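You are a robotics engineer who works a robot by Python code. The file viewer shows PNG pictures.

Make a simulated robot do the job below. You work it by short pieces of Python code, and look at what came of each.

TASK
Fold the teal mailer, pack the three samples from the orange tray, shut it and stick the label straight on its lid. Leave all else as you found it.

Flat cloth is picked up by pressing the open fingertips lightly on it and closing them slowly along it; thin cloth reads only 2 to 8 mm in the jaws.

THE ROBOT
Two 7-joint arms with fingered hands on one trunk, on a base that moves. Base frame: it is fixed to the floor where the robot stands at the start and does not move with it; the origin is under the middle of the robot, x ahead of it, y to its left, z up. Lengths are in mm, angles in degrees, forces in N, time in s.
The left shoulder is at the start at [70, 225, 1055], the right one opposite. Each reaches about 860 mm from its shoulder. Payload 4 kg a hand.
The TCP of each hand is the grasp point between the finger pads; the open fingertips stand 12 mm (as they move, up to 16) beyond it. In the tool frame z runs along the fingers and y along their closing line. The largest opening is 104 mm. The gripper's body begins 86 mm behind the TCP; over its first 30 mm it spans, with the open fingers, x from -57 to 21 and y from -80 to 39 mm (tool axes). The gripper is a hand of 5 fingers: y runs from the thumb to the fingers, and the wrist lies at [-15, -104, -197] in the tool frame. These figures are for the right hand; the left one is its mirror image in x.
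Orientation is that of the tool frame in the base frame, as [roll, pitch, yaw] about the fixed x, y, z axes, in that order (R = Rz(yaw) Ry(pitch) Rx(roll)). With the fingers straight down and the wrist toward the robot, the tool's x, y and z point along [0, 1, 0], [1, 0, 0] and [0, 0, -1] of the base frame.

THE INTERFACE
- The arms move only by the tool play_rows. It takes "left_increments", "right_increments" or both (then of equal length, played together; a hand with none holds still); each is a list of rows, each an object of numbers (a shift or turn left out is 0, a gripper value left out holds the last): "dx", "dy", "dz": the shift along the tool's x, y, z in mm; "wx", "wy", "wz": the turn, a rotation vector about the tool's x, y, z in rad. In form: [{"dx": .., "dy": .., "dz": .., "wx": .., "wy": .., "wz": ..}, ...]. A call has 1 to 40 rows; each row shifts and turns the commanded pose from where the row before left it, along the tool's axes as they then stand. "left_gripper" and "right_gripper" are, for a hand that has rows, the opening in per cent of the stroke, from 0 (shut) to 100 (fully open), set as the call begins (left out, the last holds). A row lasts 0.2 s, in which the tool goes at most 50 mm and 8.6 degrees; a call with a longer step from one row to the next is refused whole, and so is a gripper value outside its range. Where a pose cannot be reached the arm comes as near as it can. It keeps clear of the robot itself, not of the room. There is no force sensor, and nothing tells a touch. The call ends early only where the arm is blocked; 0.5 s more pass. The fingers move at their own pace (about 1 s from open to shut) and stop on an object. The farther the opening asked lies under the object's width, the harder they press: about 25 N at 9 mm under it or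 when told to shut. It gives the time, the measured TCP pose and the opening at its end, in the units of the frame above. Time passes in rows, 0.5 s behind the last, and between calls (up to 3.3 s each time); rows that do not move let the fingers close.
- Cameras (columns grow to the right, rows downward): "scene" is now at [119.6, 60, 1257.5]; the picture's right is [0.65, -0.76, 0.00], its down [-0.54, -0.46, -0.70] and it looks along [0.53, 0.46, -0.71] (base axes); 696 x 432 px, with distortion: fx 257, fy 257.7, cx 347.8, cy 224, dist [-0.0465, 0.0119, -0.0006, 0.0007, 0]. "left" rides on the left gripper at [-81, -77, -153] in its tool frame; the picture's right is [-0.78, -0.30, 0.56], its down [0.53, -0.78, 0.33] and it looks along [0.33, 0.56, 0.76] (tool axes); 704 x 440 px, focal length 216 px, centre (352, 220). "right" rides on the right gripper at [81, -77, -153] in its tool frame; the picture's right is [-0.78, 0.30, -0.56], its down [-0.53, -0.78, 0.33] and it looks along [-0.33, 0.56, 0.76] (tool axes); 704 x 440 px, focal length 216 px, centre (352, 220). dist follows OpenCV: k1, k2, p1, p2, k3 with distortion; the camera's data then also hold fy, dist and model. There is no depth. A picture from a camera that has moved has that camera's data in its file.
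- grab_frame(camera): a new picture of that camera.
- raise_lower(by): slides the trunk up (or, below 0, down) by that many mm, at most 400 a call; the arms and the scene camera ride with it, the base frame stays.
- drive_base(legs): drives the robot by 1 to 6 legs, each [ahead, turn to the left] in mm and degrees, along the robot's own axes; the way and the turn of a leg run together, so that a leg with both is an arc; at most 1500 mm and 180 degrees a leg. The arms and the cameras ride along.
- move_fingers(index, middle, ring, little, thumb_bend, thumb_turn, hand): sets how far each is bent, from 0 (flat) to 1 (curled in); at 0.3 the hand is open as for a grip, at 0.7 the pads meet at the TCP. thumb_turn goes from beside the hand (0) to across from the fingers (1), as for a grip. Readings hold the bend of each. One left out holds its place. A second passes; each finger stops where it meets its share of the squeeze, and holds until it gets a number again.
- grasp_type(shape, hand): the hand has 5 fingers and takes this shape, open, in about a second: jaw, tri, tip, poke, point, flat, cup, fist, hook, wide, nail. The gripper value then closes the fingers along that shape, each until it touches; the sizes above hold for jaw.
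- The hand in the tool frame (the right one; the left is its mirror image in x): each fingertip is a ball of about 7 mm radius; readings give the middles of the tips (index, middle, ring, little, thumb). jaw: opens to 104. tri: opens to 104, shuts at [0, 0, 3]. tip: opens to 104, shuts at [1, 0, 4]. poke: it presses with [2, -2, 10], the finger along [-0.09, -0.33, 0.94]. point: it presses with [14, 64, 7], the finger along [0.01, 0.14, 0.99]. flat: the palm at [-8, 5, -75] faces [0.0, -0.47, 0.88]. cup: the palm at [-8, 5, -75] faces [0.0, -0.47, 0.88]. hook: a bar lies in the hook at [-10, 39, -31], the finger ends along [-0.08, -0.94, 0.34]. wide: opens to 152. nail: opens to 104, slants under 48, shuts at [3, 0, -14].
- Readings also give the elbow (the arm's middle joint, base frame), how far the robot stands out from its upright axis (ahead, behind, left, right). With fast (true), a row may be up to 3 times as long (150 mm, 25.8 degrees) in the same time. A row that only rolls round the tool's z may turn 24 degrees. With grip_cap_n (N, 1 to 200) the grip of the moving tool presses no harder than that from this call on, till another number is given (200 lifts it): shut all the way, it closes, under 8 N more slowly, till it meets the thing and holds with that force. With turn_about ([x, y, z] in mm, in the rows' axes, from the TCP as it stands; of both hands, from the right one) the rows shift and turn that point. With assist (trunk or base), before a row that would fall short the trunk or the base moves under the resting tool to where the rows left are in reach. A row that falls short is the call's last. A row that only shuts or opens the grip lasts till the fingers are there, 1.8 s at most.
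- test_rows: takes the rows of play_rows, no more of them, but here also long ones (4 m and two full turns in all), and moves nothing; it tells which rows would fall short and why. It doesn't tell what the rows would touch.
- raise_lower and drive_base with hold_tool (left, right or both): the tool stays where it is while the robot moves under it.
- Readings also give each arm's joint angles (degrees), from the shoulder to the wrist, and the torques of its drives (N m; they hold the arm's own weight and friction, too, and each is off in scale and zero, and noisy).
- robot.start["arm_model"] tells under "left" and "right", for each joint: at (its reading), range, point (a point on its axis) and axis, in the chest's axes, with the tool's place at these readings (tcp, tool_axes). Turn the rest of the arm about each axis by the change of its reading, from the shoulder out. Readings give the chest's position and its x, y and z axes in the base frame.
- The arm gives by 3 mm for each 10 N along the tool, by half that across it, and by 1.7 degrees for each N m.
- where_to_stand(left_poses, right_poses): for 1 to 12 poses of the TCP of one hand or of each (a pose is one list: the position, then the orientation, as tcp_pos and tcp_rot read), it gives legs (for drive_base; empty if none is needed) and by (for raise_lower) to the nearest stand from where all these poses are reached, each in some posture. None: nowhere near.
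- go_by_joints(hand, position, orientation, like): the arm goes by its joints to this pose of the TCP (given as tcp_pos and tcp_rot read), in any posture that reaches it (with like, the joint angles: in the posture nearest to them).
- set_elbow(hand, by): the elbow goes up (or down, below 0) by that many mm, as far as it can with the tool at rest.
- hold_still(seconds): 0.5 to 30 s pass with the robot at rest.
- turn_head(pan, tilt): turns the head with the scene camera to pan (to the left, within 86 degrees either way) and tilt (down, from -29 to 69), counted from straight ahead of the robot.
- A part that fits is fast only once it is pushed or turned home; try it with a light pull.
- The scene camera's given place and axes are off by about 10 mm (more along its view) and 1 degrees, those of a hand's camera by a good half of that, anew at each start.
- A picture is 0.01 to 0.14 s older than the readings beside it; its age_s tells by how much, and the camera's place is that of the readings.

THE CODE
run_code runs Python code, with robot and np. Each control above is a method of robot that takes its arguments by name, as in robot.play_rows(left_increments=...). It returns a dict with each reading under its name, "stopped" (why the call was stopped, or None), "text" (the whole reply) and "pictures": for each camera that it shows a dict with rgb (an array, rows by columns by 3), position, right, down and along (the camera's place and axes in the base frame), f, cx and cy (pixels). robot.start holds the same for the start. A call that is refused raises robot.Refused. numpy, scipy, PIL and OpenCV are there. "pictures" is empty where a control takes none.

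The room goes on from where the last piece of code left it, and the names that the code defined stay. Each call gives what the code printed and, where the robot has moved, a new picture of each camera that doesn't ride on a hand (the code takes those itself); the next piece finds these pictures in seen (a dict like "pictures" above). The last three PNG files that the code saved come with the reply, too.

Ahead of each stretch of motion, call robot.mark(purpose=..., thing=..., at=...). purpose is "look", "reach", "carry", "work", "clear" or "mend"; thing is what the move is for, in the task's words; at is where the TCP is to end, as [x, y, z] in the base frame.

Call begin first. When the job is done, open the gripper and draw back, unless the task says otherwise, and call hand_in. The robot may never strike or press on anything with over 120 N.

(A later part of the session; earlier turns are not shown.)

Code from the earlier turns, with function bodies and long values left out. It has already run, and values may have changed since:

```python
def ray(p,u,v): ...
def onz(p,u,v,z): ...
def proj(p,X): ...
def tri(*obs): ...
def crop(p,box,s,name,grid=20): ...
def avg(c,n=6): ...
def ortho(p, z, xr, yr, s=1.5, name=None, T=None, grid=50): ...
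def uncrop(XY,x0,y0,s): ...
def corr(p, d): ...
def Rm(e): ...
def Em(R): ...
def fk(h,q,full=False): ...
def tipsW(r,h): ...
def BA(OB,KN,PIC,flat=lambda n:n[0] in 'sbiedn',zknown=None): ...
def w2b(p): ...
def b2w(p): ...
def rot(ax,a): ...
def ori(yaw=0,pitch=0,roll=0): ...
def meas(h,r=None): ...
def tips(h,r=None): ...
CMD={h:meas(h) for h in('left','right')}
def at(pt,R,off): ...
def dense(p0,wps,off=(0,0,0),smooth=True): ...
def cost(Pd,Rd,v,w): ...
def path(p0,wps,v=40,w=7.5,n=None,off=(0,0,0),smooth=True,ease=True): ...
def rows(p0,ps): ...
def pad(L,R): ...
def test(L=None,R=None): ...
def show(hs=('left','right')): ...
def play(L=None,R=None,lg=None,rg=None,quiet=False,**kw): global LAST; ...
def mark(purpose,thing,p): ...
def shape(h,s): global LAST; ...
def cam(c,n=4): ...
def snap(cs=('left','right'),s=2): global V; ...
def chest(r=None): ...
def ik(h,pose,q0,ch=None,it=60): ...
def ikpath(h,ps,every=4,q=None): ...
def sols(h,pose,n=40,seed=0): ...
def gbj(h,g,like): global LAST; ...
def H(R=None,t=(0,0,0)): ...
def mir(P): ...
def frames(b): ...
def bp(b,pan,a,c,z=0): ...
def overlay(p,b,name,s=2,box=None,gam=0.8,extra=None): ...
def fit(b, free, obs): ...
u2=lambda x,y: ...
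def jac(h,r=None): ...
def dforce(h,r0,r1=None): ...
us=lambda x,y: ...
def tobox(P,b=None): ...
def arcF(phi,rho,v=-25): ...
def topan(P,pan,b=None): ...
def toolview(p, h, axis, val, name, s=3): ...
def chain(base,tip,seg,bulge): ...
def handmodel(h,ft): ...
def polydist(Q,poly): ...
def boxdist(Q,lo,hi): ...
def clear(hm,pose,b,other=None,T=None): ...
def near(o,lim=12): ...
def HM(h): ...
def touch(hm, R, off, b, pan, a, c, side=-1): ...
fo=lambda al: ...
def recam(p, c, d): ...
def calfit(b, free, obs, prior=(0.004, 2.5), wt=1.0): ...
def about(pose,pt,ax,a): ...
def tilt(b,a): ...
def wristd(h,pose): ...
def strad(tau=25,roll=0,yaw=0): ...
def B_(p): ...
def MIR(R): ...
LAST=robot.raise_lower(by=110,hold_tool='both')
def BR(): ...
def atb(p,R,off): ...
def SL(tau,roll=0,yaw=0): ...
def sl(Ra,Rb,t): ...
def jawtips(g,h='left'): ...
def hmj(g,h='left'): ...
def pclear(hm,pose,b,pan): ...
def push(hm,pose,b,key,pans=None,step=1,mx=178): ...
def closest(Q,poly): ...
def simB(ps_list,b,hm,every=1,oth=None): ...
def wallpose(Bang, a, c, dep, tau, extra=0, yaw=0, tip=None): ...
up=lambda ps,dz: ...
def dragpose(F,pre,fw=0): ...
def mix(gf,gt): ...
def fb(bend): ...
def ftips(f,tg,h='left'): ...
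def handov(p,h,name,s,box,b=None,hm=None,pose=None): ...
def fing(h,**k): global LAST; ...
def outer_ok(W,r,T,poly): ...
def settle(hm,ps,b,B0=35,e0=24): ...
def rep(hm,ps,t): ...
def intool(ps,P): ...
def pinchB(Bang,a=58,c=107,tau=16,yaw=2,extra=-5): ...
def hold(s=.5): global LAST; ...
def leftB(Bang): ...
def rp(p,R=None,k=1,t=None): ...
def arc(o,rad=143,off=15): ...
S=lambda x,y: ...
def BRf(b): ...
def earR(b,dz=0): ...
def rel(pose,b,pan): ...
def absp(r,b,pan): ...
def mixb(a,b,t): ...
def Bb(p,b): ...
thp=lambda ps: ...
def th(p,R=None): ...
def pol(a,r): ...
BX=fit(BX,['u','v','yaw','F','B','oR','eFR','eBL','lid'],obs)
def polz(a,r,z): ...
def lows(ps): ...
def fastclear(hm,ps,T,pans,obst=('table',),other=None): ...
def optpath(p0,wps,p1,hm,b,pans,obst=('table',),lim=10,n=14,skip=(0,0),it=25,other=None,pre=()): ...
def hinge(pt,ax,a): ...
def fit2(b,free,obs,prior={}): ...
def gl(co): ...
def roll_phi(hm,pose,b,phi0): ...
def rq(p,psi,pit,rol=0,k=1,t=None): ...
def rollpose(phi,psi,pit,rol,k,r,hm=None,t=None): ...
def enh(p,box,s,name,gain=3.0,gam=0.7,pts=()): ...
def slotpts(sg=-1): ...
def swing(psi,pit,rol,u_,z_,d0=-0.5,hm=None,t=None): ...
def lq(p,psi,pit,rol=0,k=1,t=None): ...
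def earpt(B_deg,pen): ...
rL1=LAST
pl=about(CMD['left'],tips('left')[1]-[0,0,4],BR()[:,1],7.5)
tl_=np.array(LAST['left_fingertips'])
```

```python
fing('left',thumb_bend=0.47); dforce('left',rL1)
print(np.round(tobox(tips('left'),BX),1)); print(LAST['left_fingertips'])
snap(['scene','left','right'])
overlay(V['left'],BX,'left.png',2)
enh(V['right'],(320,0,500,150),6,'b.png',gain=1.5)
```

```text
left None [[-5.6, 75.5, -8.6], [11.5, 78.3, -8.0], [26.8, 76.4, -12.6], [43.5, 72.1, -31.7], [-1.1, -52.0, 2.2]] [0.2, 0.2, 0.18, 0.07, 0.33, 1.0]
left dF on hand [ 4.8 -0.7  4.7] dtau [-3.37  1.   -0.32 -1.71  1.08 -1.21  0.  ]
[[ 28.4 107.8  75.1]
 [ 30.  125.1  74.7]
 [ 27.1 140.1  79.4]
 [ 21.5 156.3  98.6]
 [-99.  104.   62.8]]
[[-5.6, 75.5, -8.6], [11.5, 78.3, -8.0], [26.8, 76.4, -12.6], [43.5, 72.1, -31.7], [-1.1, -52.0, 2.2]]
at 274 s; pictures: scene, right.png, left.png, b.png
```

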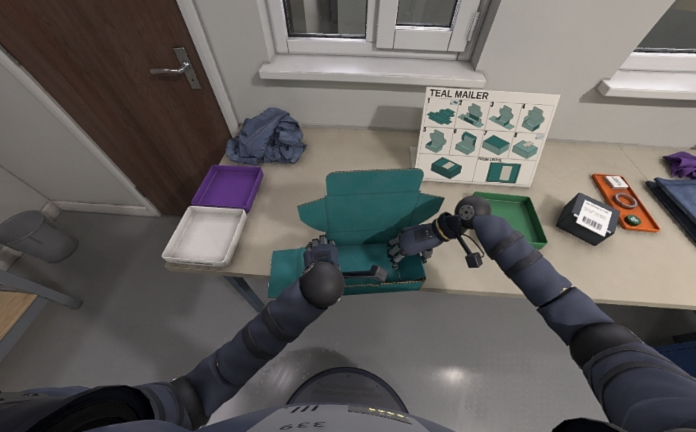

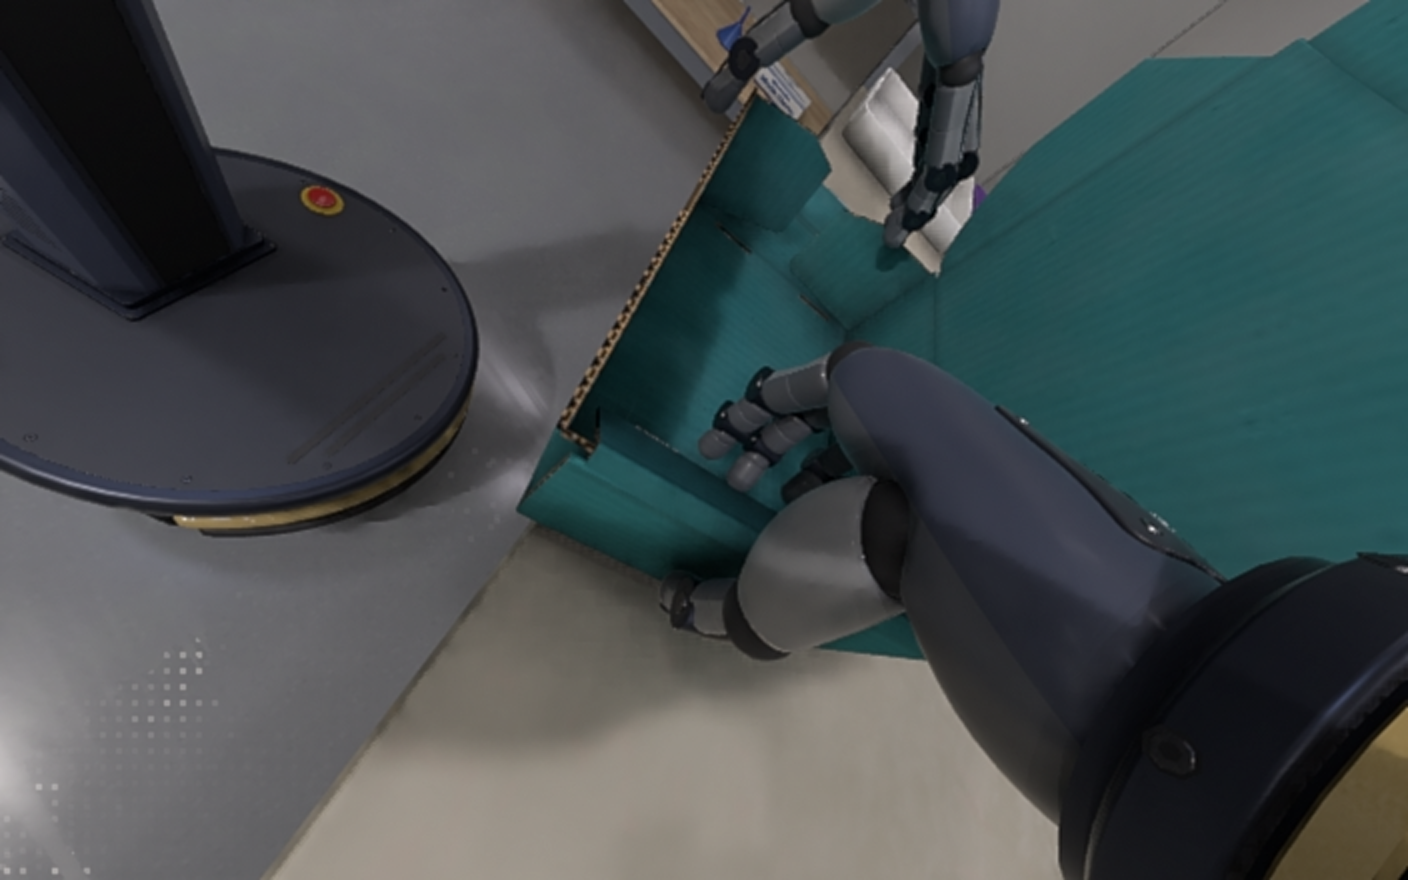

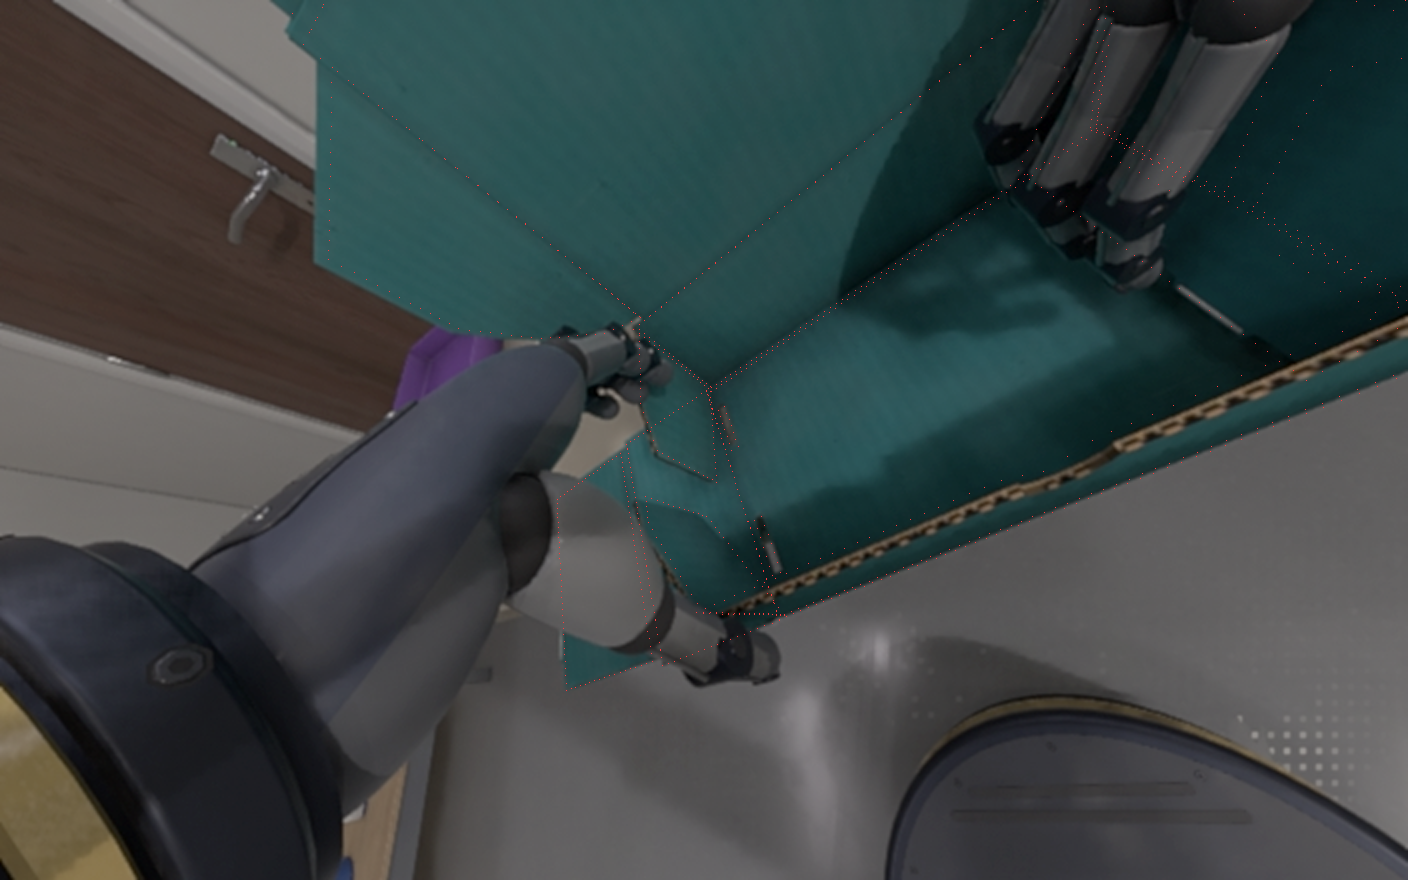

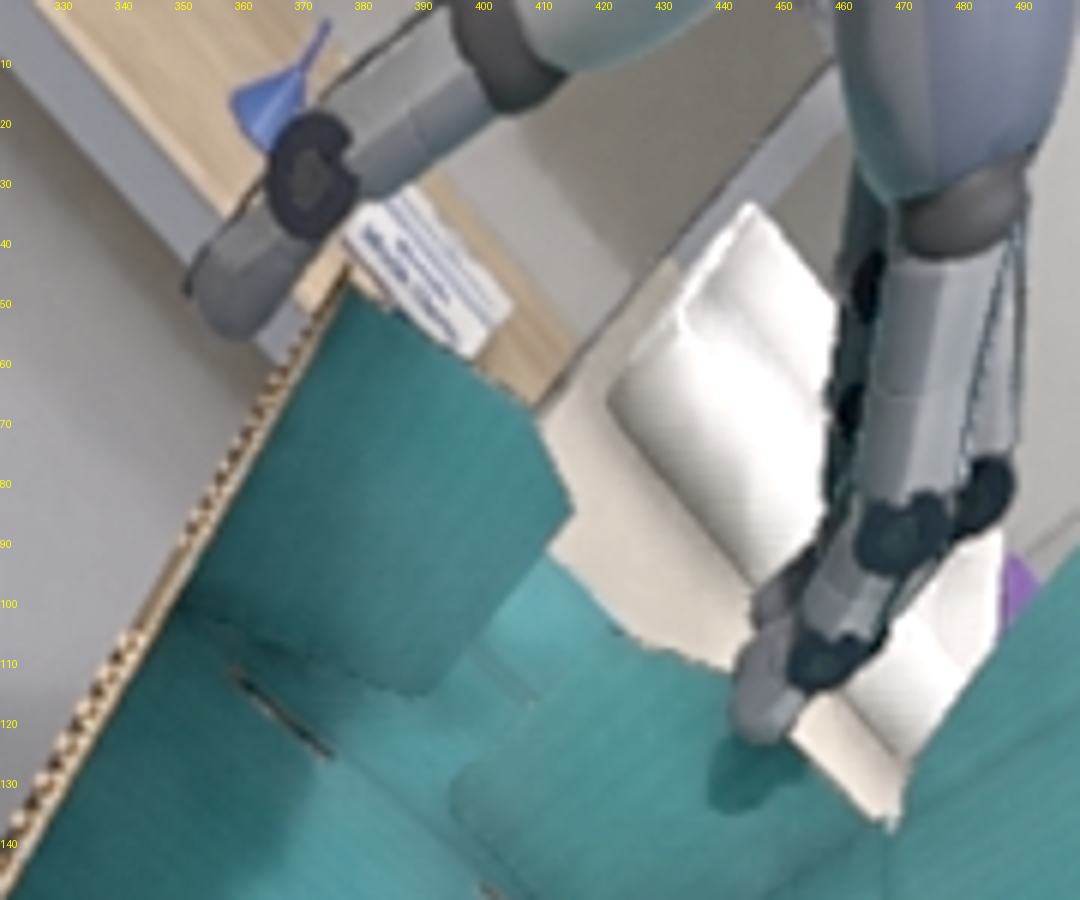

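```python
mark('work','teal mailer, right inner wall',meas('right')[0])
fing('right',index=0.85,middle=0.85)
show(); print(np.round(tobox(tips('right'),BX),1))
snap(['scene','left','right'])
overlay(V['left'],BX,'left.png',2)
overlay(V['right'],BX,'right.png',2);overlay(V['scene'],BX,'scene.png',4,(210,80,480,320))
```

```text
right None [[5.4, 4.6, 0.0], [-10.6, 21.6, 5.6], [-37.3, 34.0, -3.2], [-46.1, 31.9, -10.3], [0.0, -29.3, 4.4]] [0.72, 0.57, 0.5, 0.51, 0.57, 1.0]
left tcp [-124.   -15.    64.8] err [1.  0.2 4.2] rot err [ 0.3 -1.  -0.2] open 114.3 fingers elbow [-419.  192.  146.]
   tips [[-49.0, -5.0, 74.1], [-51.2, 11.9, 73.7], [-54.9, 26.8, 78.5], [-62.7, 42.0, 97.7], [-174.6, -26.8, 62.0]]
   q [4.8, 10.4, -45.9, 120.2, -21.0, -94.9, 52.4] tau [4.22, -2.1, 0.81, 2.42, 0.22, -0.41, -0.05]
right tcp [ -59.2 -216.1   29.9] err [1.4 0.9 0.9] rot err [-0.2 -0.  -0.2] open 20.3 fingers elbow [-303. -472.  231.]
   tips [[-65.1, -212.1, 29.9], [-51.1, -193.4, 24.2], [-26.0, -178.1, 33.0], [-17.0, -179.1, 40.1], [-55.9, -245.2, 25.6]]
   q [28.4, 34.4, -40.2, 89.5, 77.0, -76.2, -67.2] tau [11.24, 4.5, 5.32, 4.06, 0.27, 0.21, 0.05]
[[-1.660e+01 -9.510e+01  3.090e+01]
 [-1.000e-01 -7.860e+01  2.520e+01]
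 [ 2.690e+01 -6.690e+01  3.400e+01]
 [ 3.570e+01 -6.920e+01  4.110e+01]
 [-1.210e+01 -1.292e+02  2.660e+01]]
at 275 s; pictures: scene, left.png, right.png, scene.png
```

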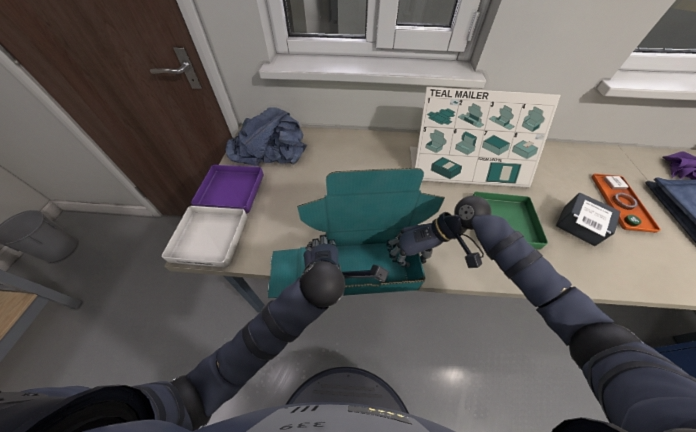

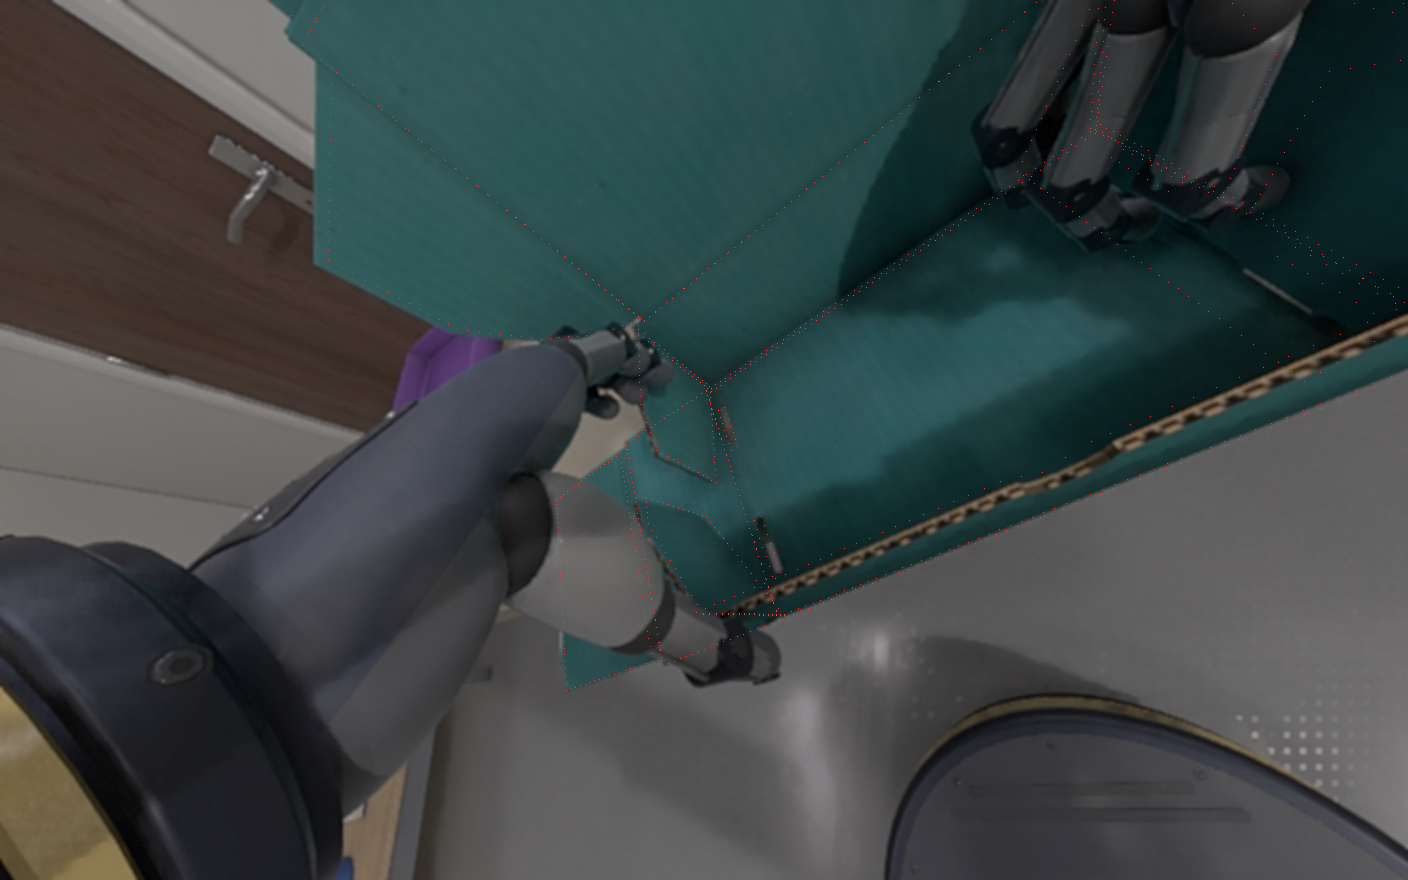

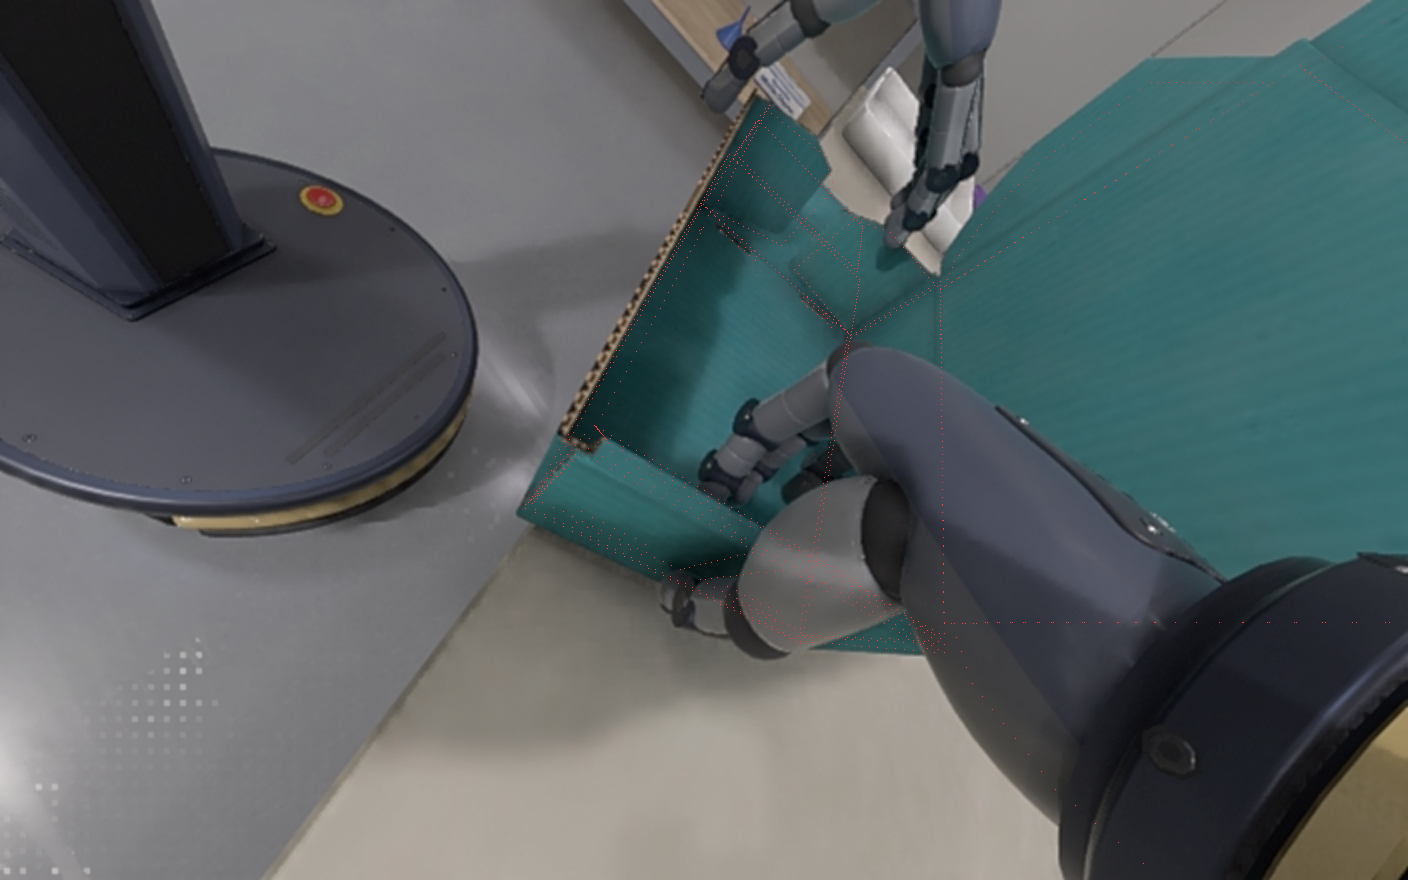

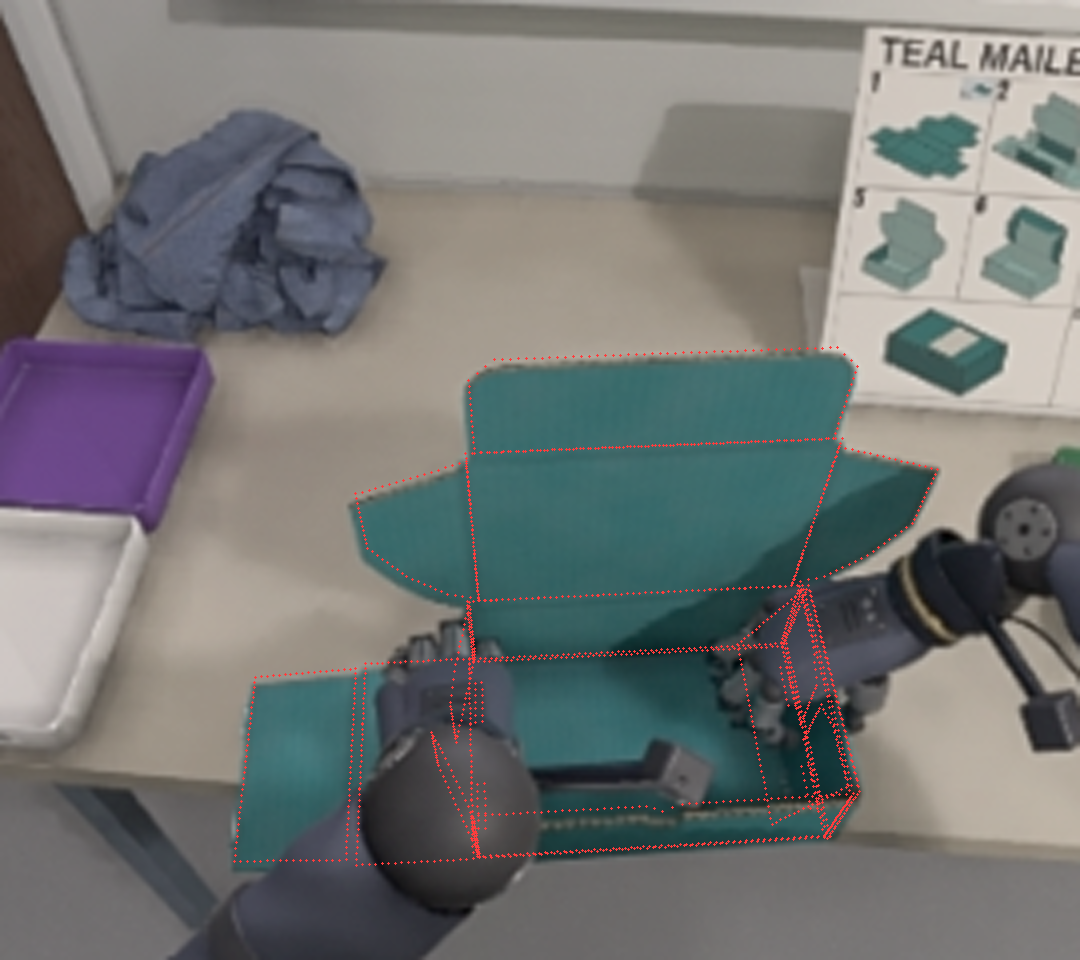

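```python
fing('right',index=0.86,middle=0.86,ring=0.86)
show(['right']); print(np.round(tobox(tips('right'),BX),1).tolist())
snap(['scene','left','right'])
BX.update(sR=87,iR=87,F=84.5)
overlay(V['right'],BX,'right.png',2);overlay(V['scene'],BX,'scene.png',4,(210,80,480,320))
enh(V['left'],(520,40,704,200),6,'b.png',gain=3.5,pts=slotpts())
```

```text
right None [[5.0, -5.0, -6.3], [-9.7, -3.7, -8.0], [-27.6, 0.0, -15.5], [-43.9, 33.4, -10.0], [-0.8, -32.1, 5.2]] [0.76, 0.76, 0.76, 0.51, 0.57, 1.0]
right tcp [ -59.3 -215.8   29.9] err [1.3 1.1 0.9] rot err [-0.2 -0.  -0.1] open 14.1 fingers elbow [-301. -474.  232.]
   tips [[-63.7, -221.4, 36.2], [-49.3, -218.4, 37.9], [-31.9, -212.6, 45.4], [-19.6, -177.6, 39.8], [-54.8, -247.7, 24.8]]
   q [28.4, 34.4, -40.2, 89.5, 76.9, -76.3, -67.2] tau [12.14, 5.3, 5.91, 3.67, 0.13, 0.14, 0.05]
[[-16.5, -104.5, 37.2], [-1.8, -103.6, 38.9], [16.2, -100.3, 46.4], [33.4, -67.3, 40.8], [-11.4, -131.8, 25.8]]
at 276 s; pictures: scene, right.png, scene.png, b.png
```

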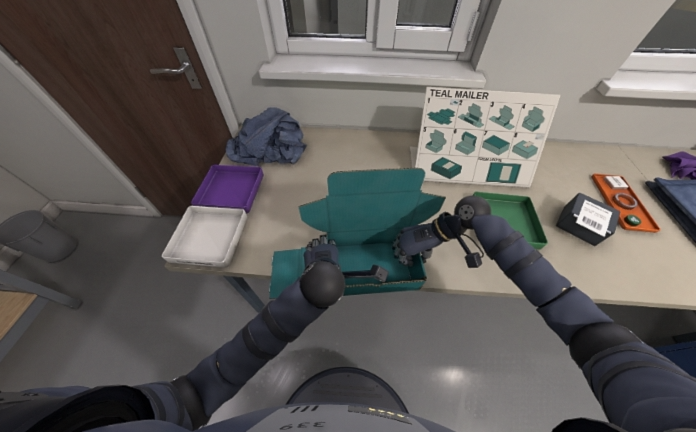

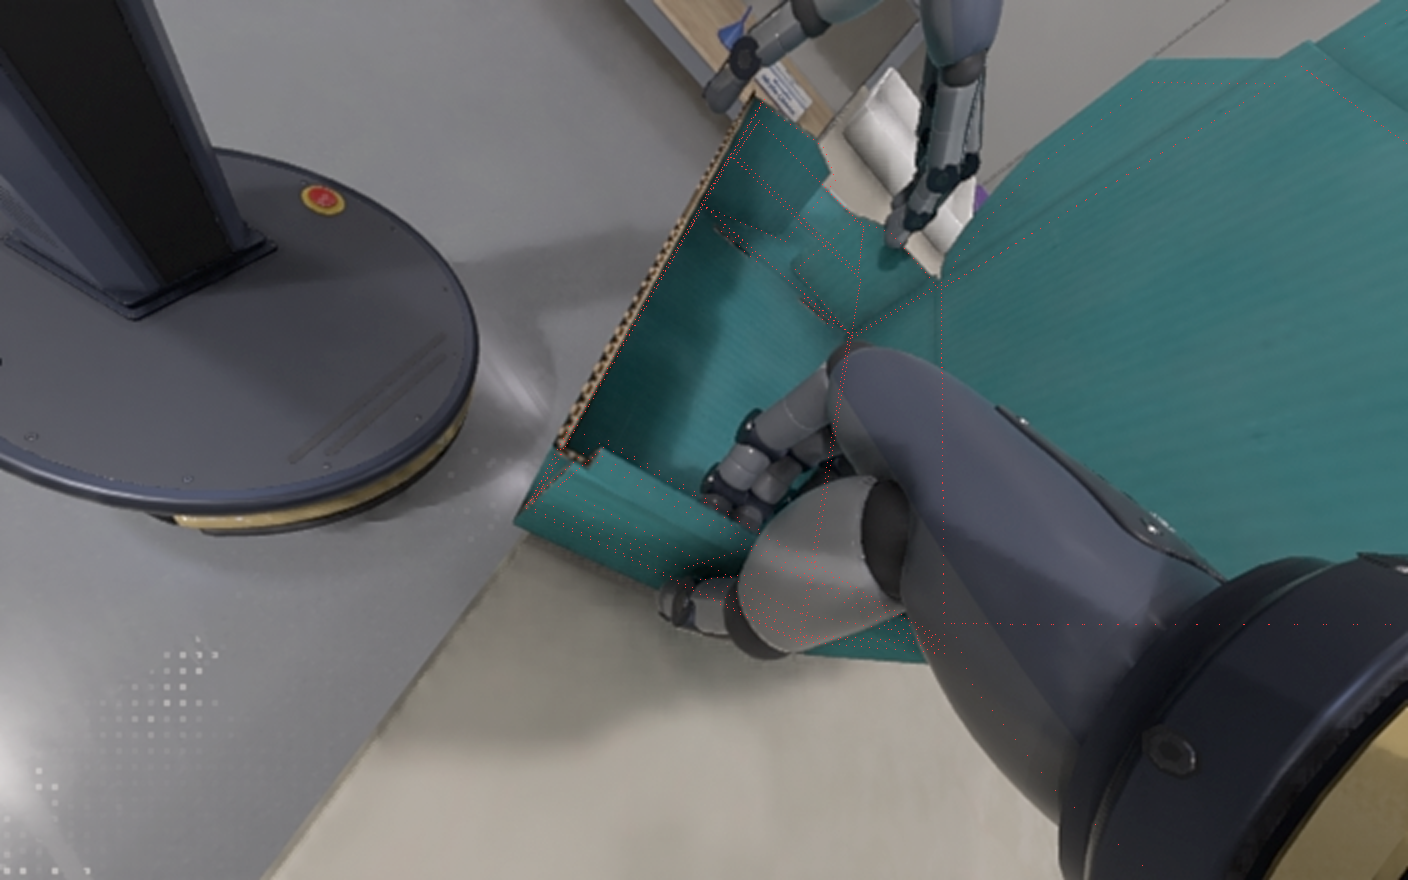

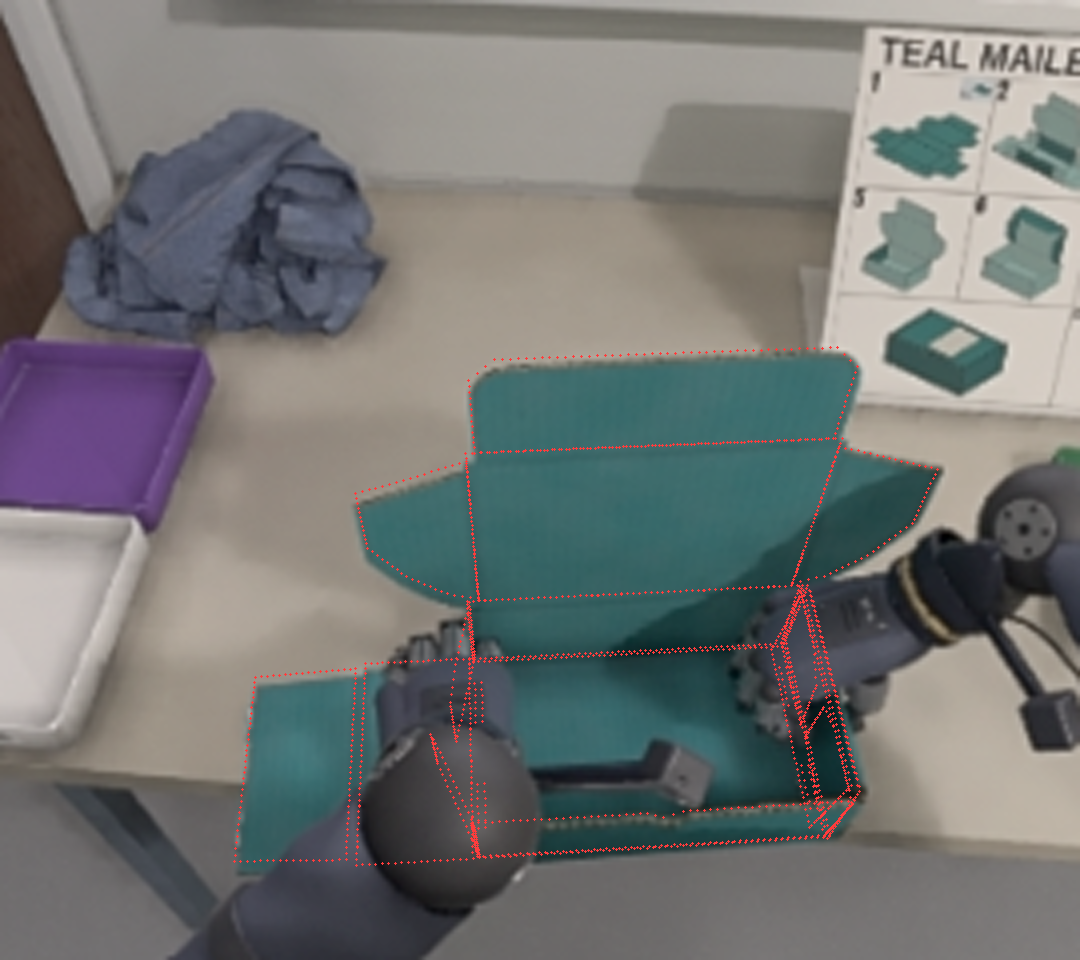

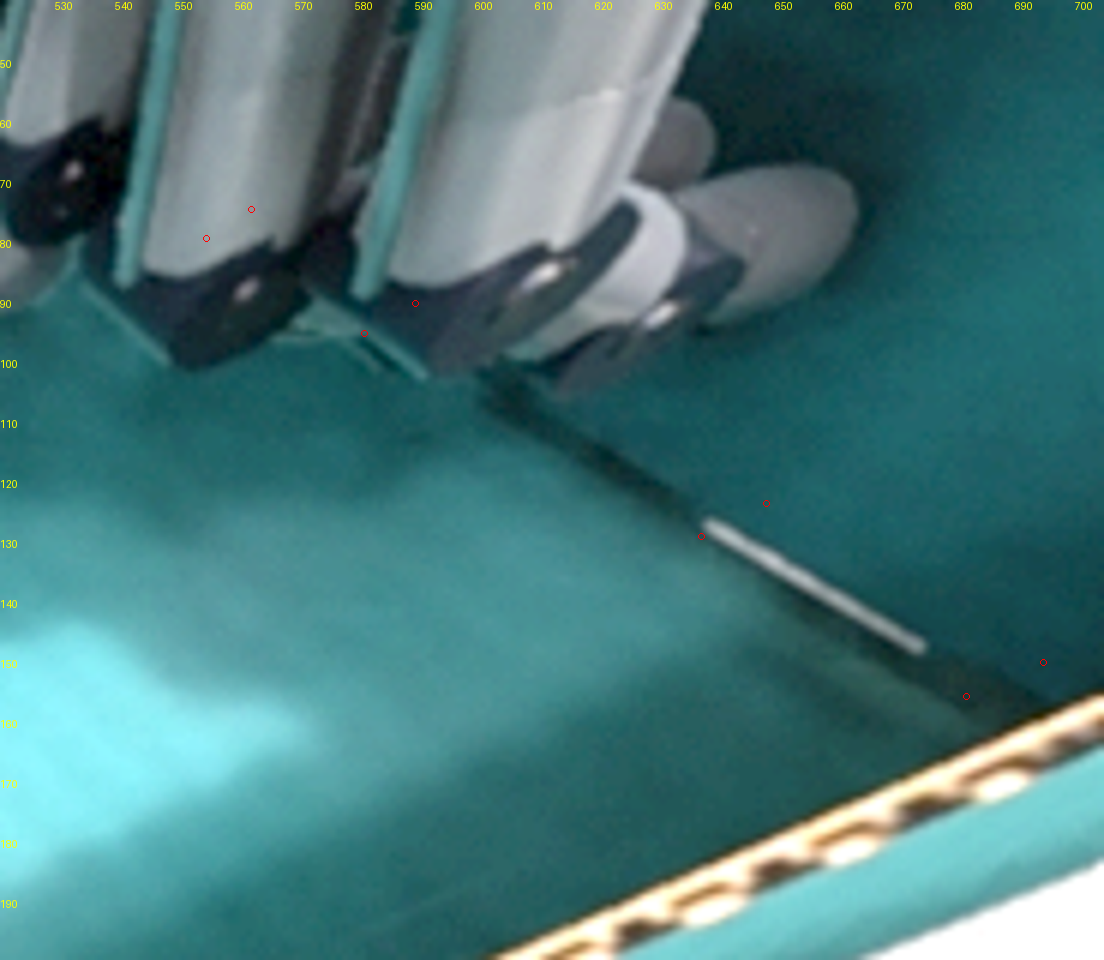

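```python
BX['v']-=2.5
pl=about(CMD['left'],tips('left')[1],np.array([0,0,1.]),20)
tl_=np.array(LAST['left_fingertips']); print(np.round(tobox((pl[1]@tl_.T).T+pl[0],BX),1).tolist())
pr=(B_((-11,-106.5,24)),BR()@ori(90))
Lp=path(CMD['left'],[pl],n=7); Rp=path(CMD['right'],[pr],n=2,ease=False)+[pr]*5
test(L=Lp,R=Rp)
mark('mend','teal mailer, front wall',pl[0])
play(L=Lp,R=Rp,rg=30,quiet=True); show(); dforce('left',rL1)
print(np.round(tobox(tips('left'),BX),1).tolist());print(np.round(tobox(tips('right'),BX),1).tolist()); print(LAST['right_fingertips'])
snap(['scene','left','right']); BX.update(F=88,sR=78,iR=78)
overlay(V['left'],BX,'left.png',2)
overlay(V['right'],BX,'right.png',2);overlay(V['scene'],BX,'scene.png',4,(210,80,480,320))
```

```text
[[33.8, 111.0, 69.5], [28.2, 127.1, 69.0], [21.5, 140.9, 73.8], [11.0, 154.3, 93.0], [-84.6, 63.3, 59.8]]
7 rows: every row is in reach
left fingertips at the last pose, as now bent (base frame): [[537.0, 358.0, 856.0], [525.0, 370.0, 855.0], [513.0, 380.0, 859.0], [498.0, 388.0, 880.0], [449.0, 265.0, 846.0]]
right fingertips at the last pose, as now bent (base frame): [[586.0, 136.0, 815.0], [599.0, 143.0, 817.0], [613.0, 153.0, 824.0], [614.0, 191.0, 819.0], [603.0, 114.0, 804.0]]
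left tcp [-111.4  -40.3   65. ] err [-0.1 -1.5  4.4] rot err [ 0.2 -0.9 -0.7] open 120.2 fingers elbow [-404.  130.  146.]
   tips [[-44.1, -5.8, 74.1], [-51.8, 9.4, 73.6], [-60.3, 22.3, 78.2], [-72.7, 34.2, 97.4], [-156.6, -77.5, 63.3]]
   q [6.9, -1.1, -46.4, 110.4, -33.2, -104.0, 65.1] tau [5.03, -5.6, 0.15, 2.35, 0.17, -0.11, 0.05]
right tcp [ -57.  -227.    23.4] err [ 0.9 -1.9  0.4] rot err [-0.1 -0.2 -0.1] open 31.2 jaw elbow [-301. -479.  231.]
   tips [[-65.6, -208.5, 20.3], [-49.8, -200.4, 21.2], [-32.2, -203.5, 22.8], [-19.1, -198.7, 35.6], [-54.8, -245.7, 20.4]]
   q [28.5, 34.6, -40.1, 87.2, 78.1, -76.6, -71.0] tau [11.15, 3.07, 5.08, 5.22, 1.11, 0.54, 0.16]
left dF on hand [5.7 2.7 0.7] dtau [-2.63 -3.06 -0.94 -1.66  0.94 -0.85  0.09]
[[33.6, 108.7, 75.1], [28.2, 124.8, 74.6], [21.6, 138.7, 79.2], [10.9, 152.3, 98.4], [-87.8, 53.5, 64.3]]
[[-16.2, -89.0, 21.3], [0.6, -83.2, 22.2], [17.6, -88.7, 23.8], [31.3, -85.8, 36.6], [-10.8, -127.4, 21.4]]
[[5.9, 19.5, 3.0], [-10.9, 25.3, 2.2], [-27.9, 19.8, 0.7], [-41.6, 22.7, -12.1], [0.4, -18.9, 3.0]]
at 278 s; pictures: scene, left.png, right.png, scene.png
```

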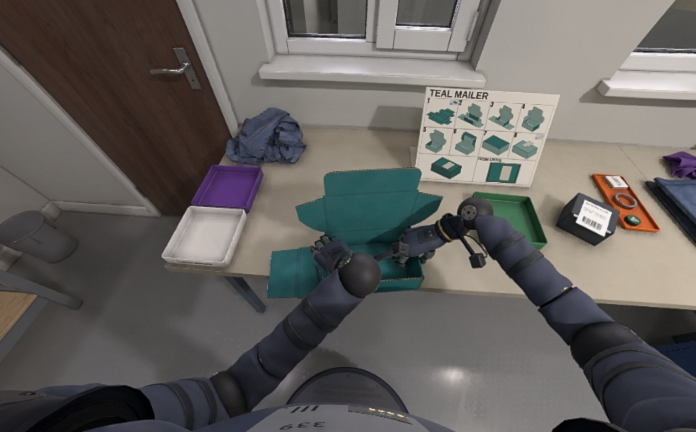

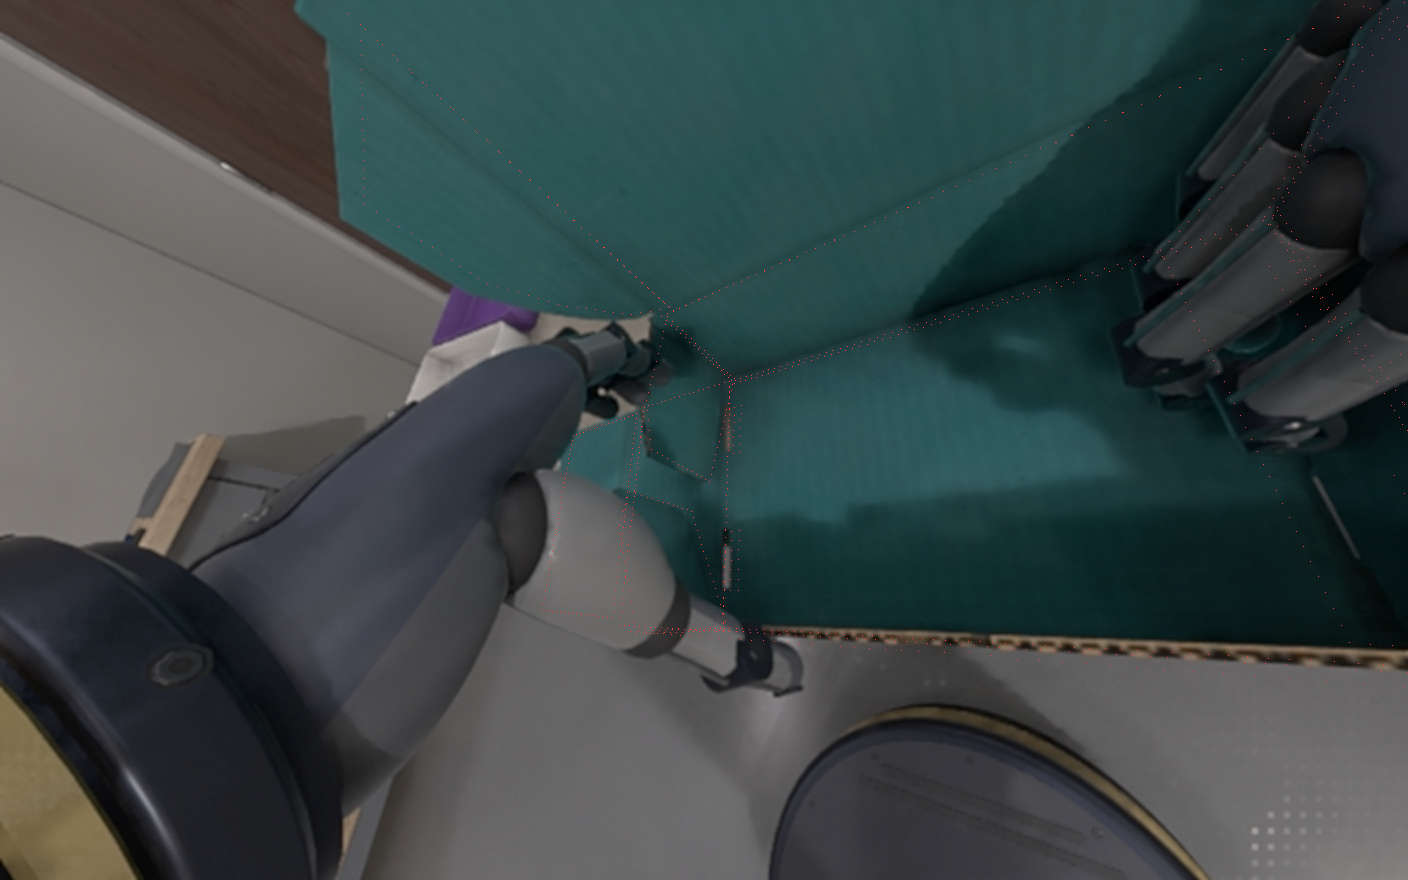

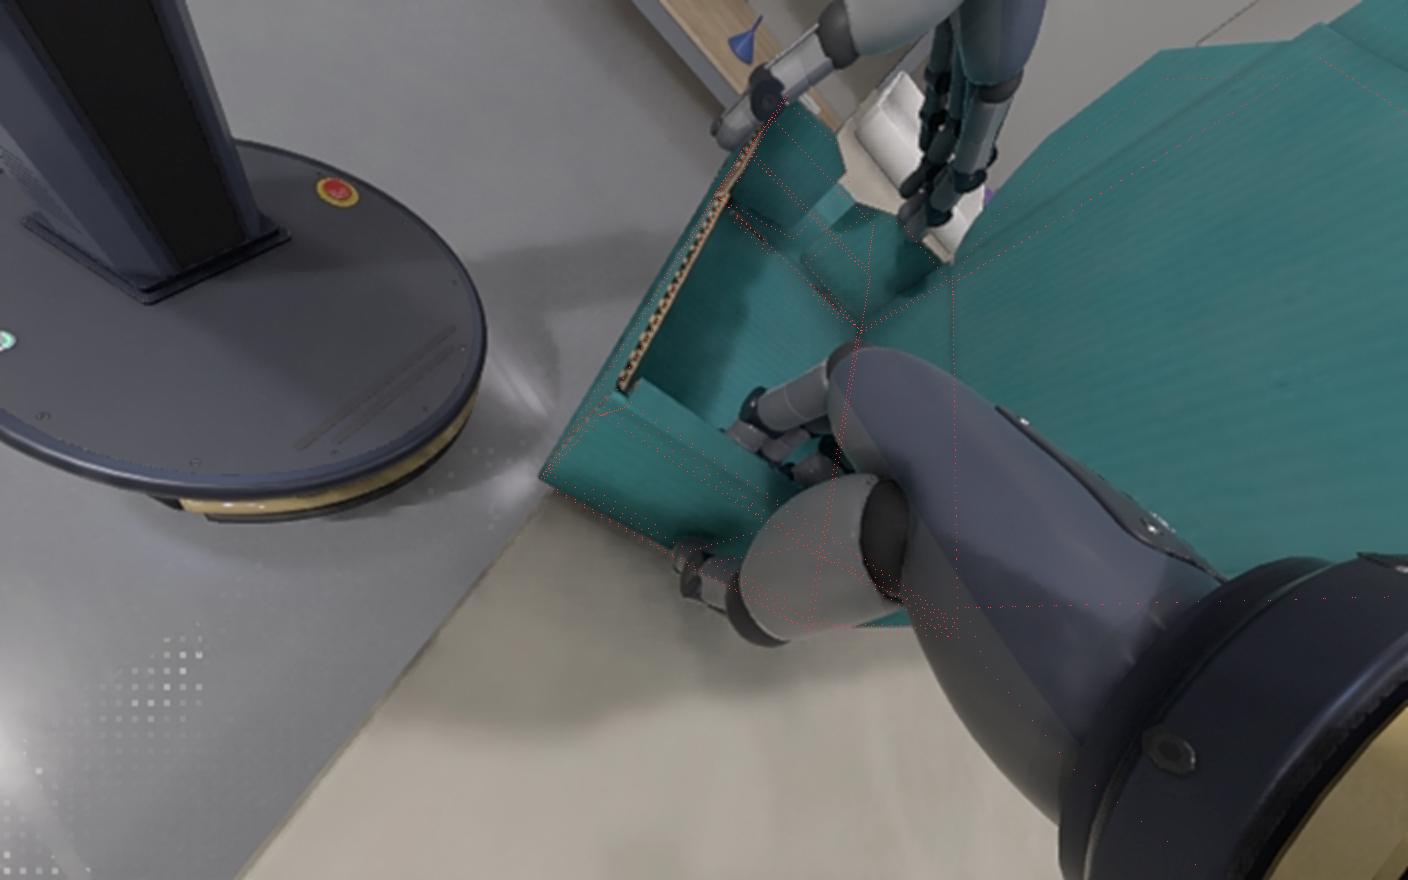

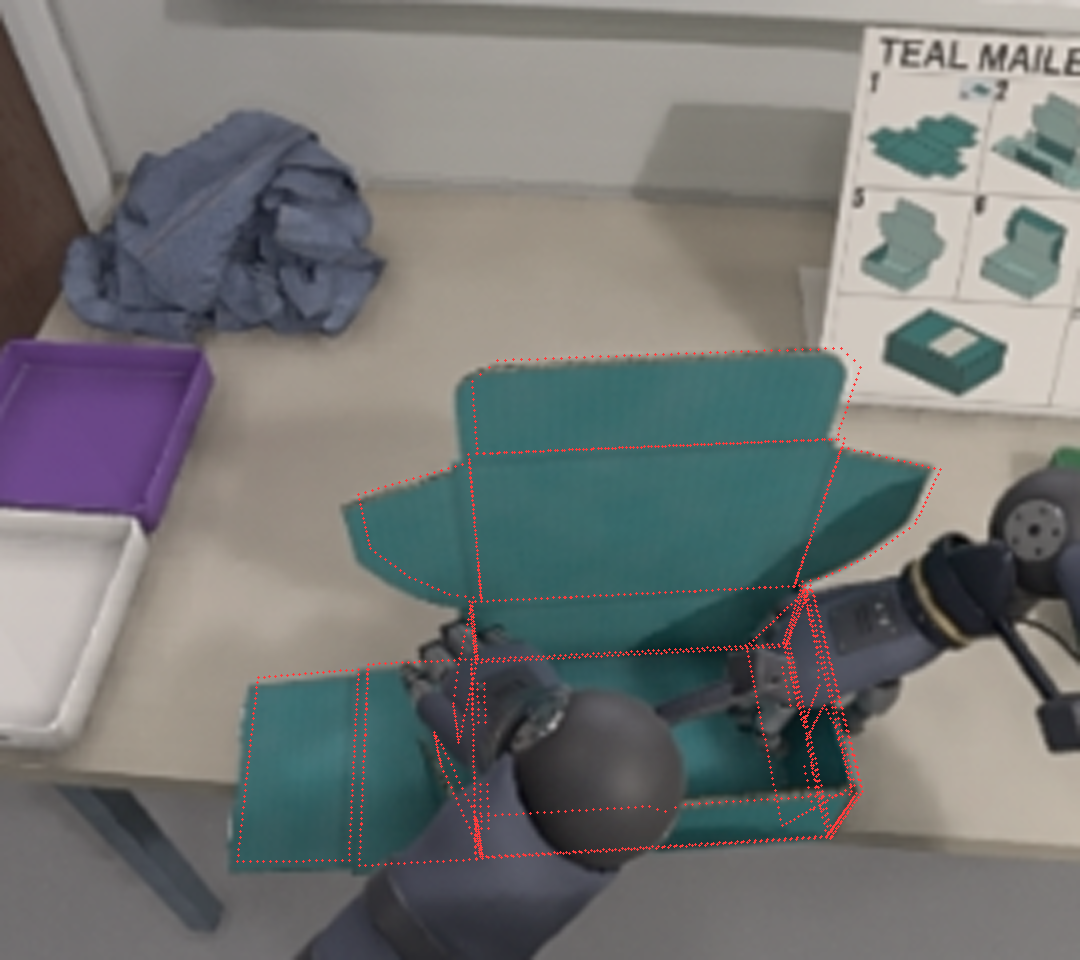

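```python
BX['v']+=4.5; BX['F']=89.5
pr=(B_((-11,-115,24)),BR()@ori(90))
mark('work','teal mailer, right inner wall',pr[0])
play(R=path(CMD['right'],[pr],n=3,ease=False)+[pr]*5,rg=0,quiet=True); show(['right'])
print(np.round(tobox(tips('right'),BX),1).tolist()); print(LAST['right_fingertips']); rR2=LAST
snap(['scene','left','right']); BX.update(sR=88,iR=90)
overlay(V['right'],BX,'right.png',2);overlay(V['scene'],BX,'scene.png',4,(210,80,480,320))
enh(V['left'],(560,150,704,330),6,'b.png',gain=3.5,pts=slotpts())
```

```text
right tcp [ -56.2 -227.9   22.1] err [ 0.6  1.1 -0.9] rot err [ 0.  -0.3 -0.1] open 13.9 jaw elbow [-302. -478.  233.]
   tips [[-67.3, -217.5, 18.4], [-48.3, -212.6, 20.6], [-31.3, -210.8, 21.9], [-15.3, -208.1, 34.7], [-57.1, -234.4, 21.2]]
   q [28.6, 34.7, -39.9, 86.9, 78.3, -76.6, -71.3] tau [11.25, 5.14, 5.52, 4.66, 0.63, 0.08, 0.12]
[[-19.8, -102.1, 19.4], [-0.3, -100.0, 21.6], [16.8, -100.6, 22.9], [33.0, -100.1, 35.7], [-12.0, -120.3, 22.2]]
[[9.6, 11.8, 3.6], [-9.9, 14.0, 1.6], [-27.0, 13.4, 0.3], [-43.3, 13.9, -12.4], [1.8, -6.3, 0.9]]
at 280 s; pictures: scene, right.png, scene.png, b.png
```

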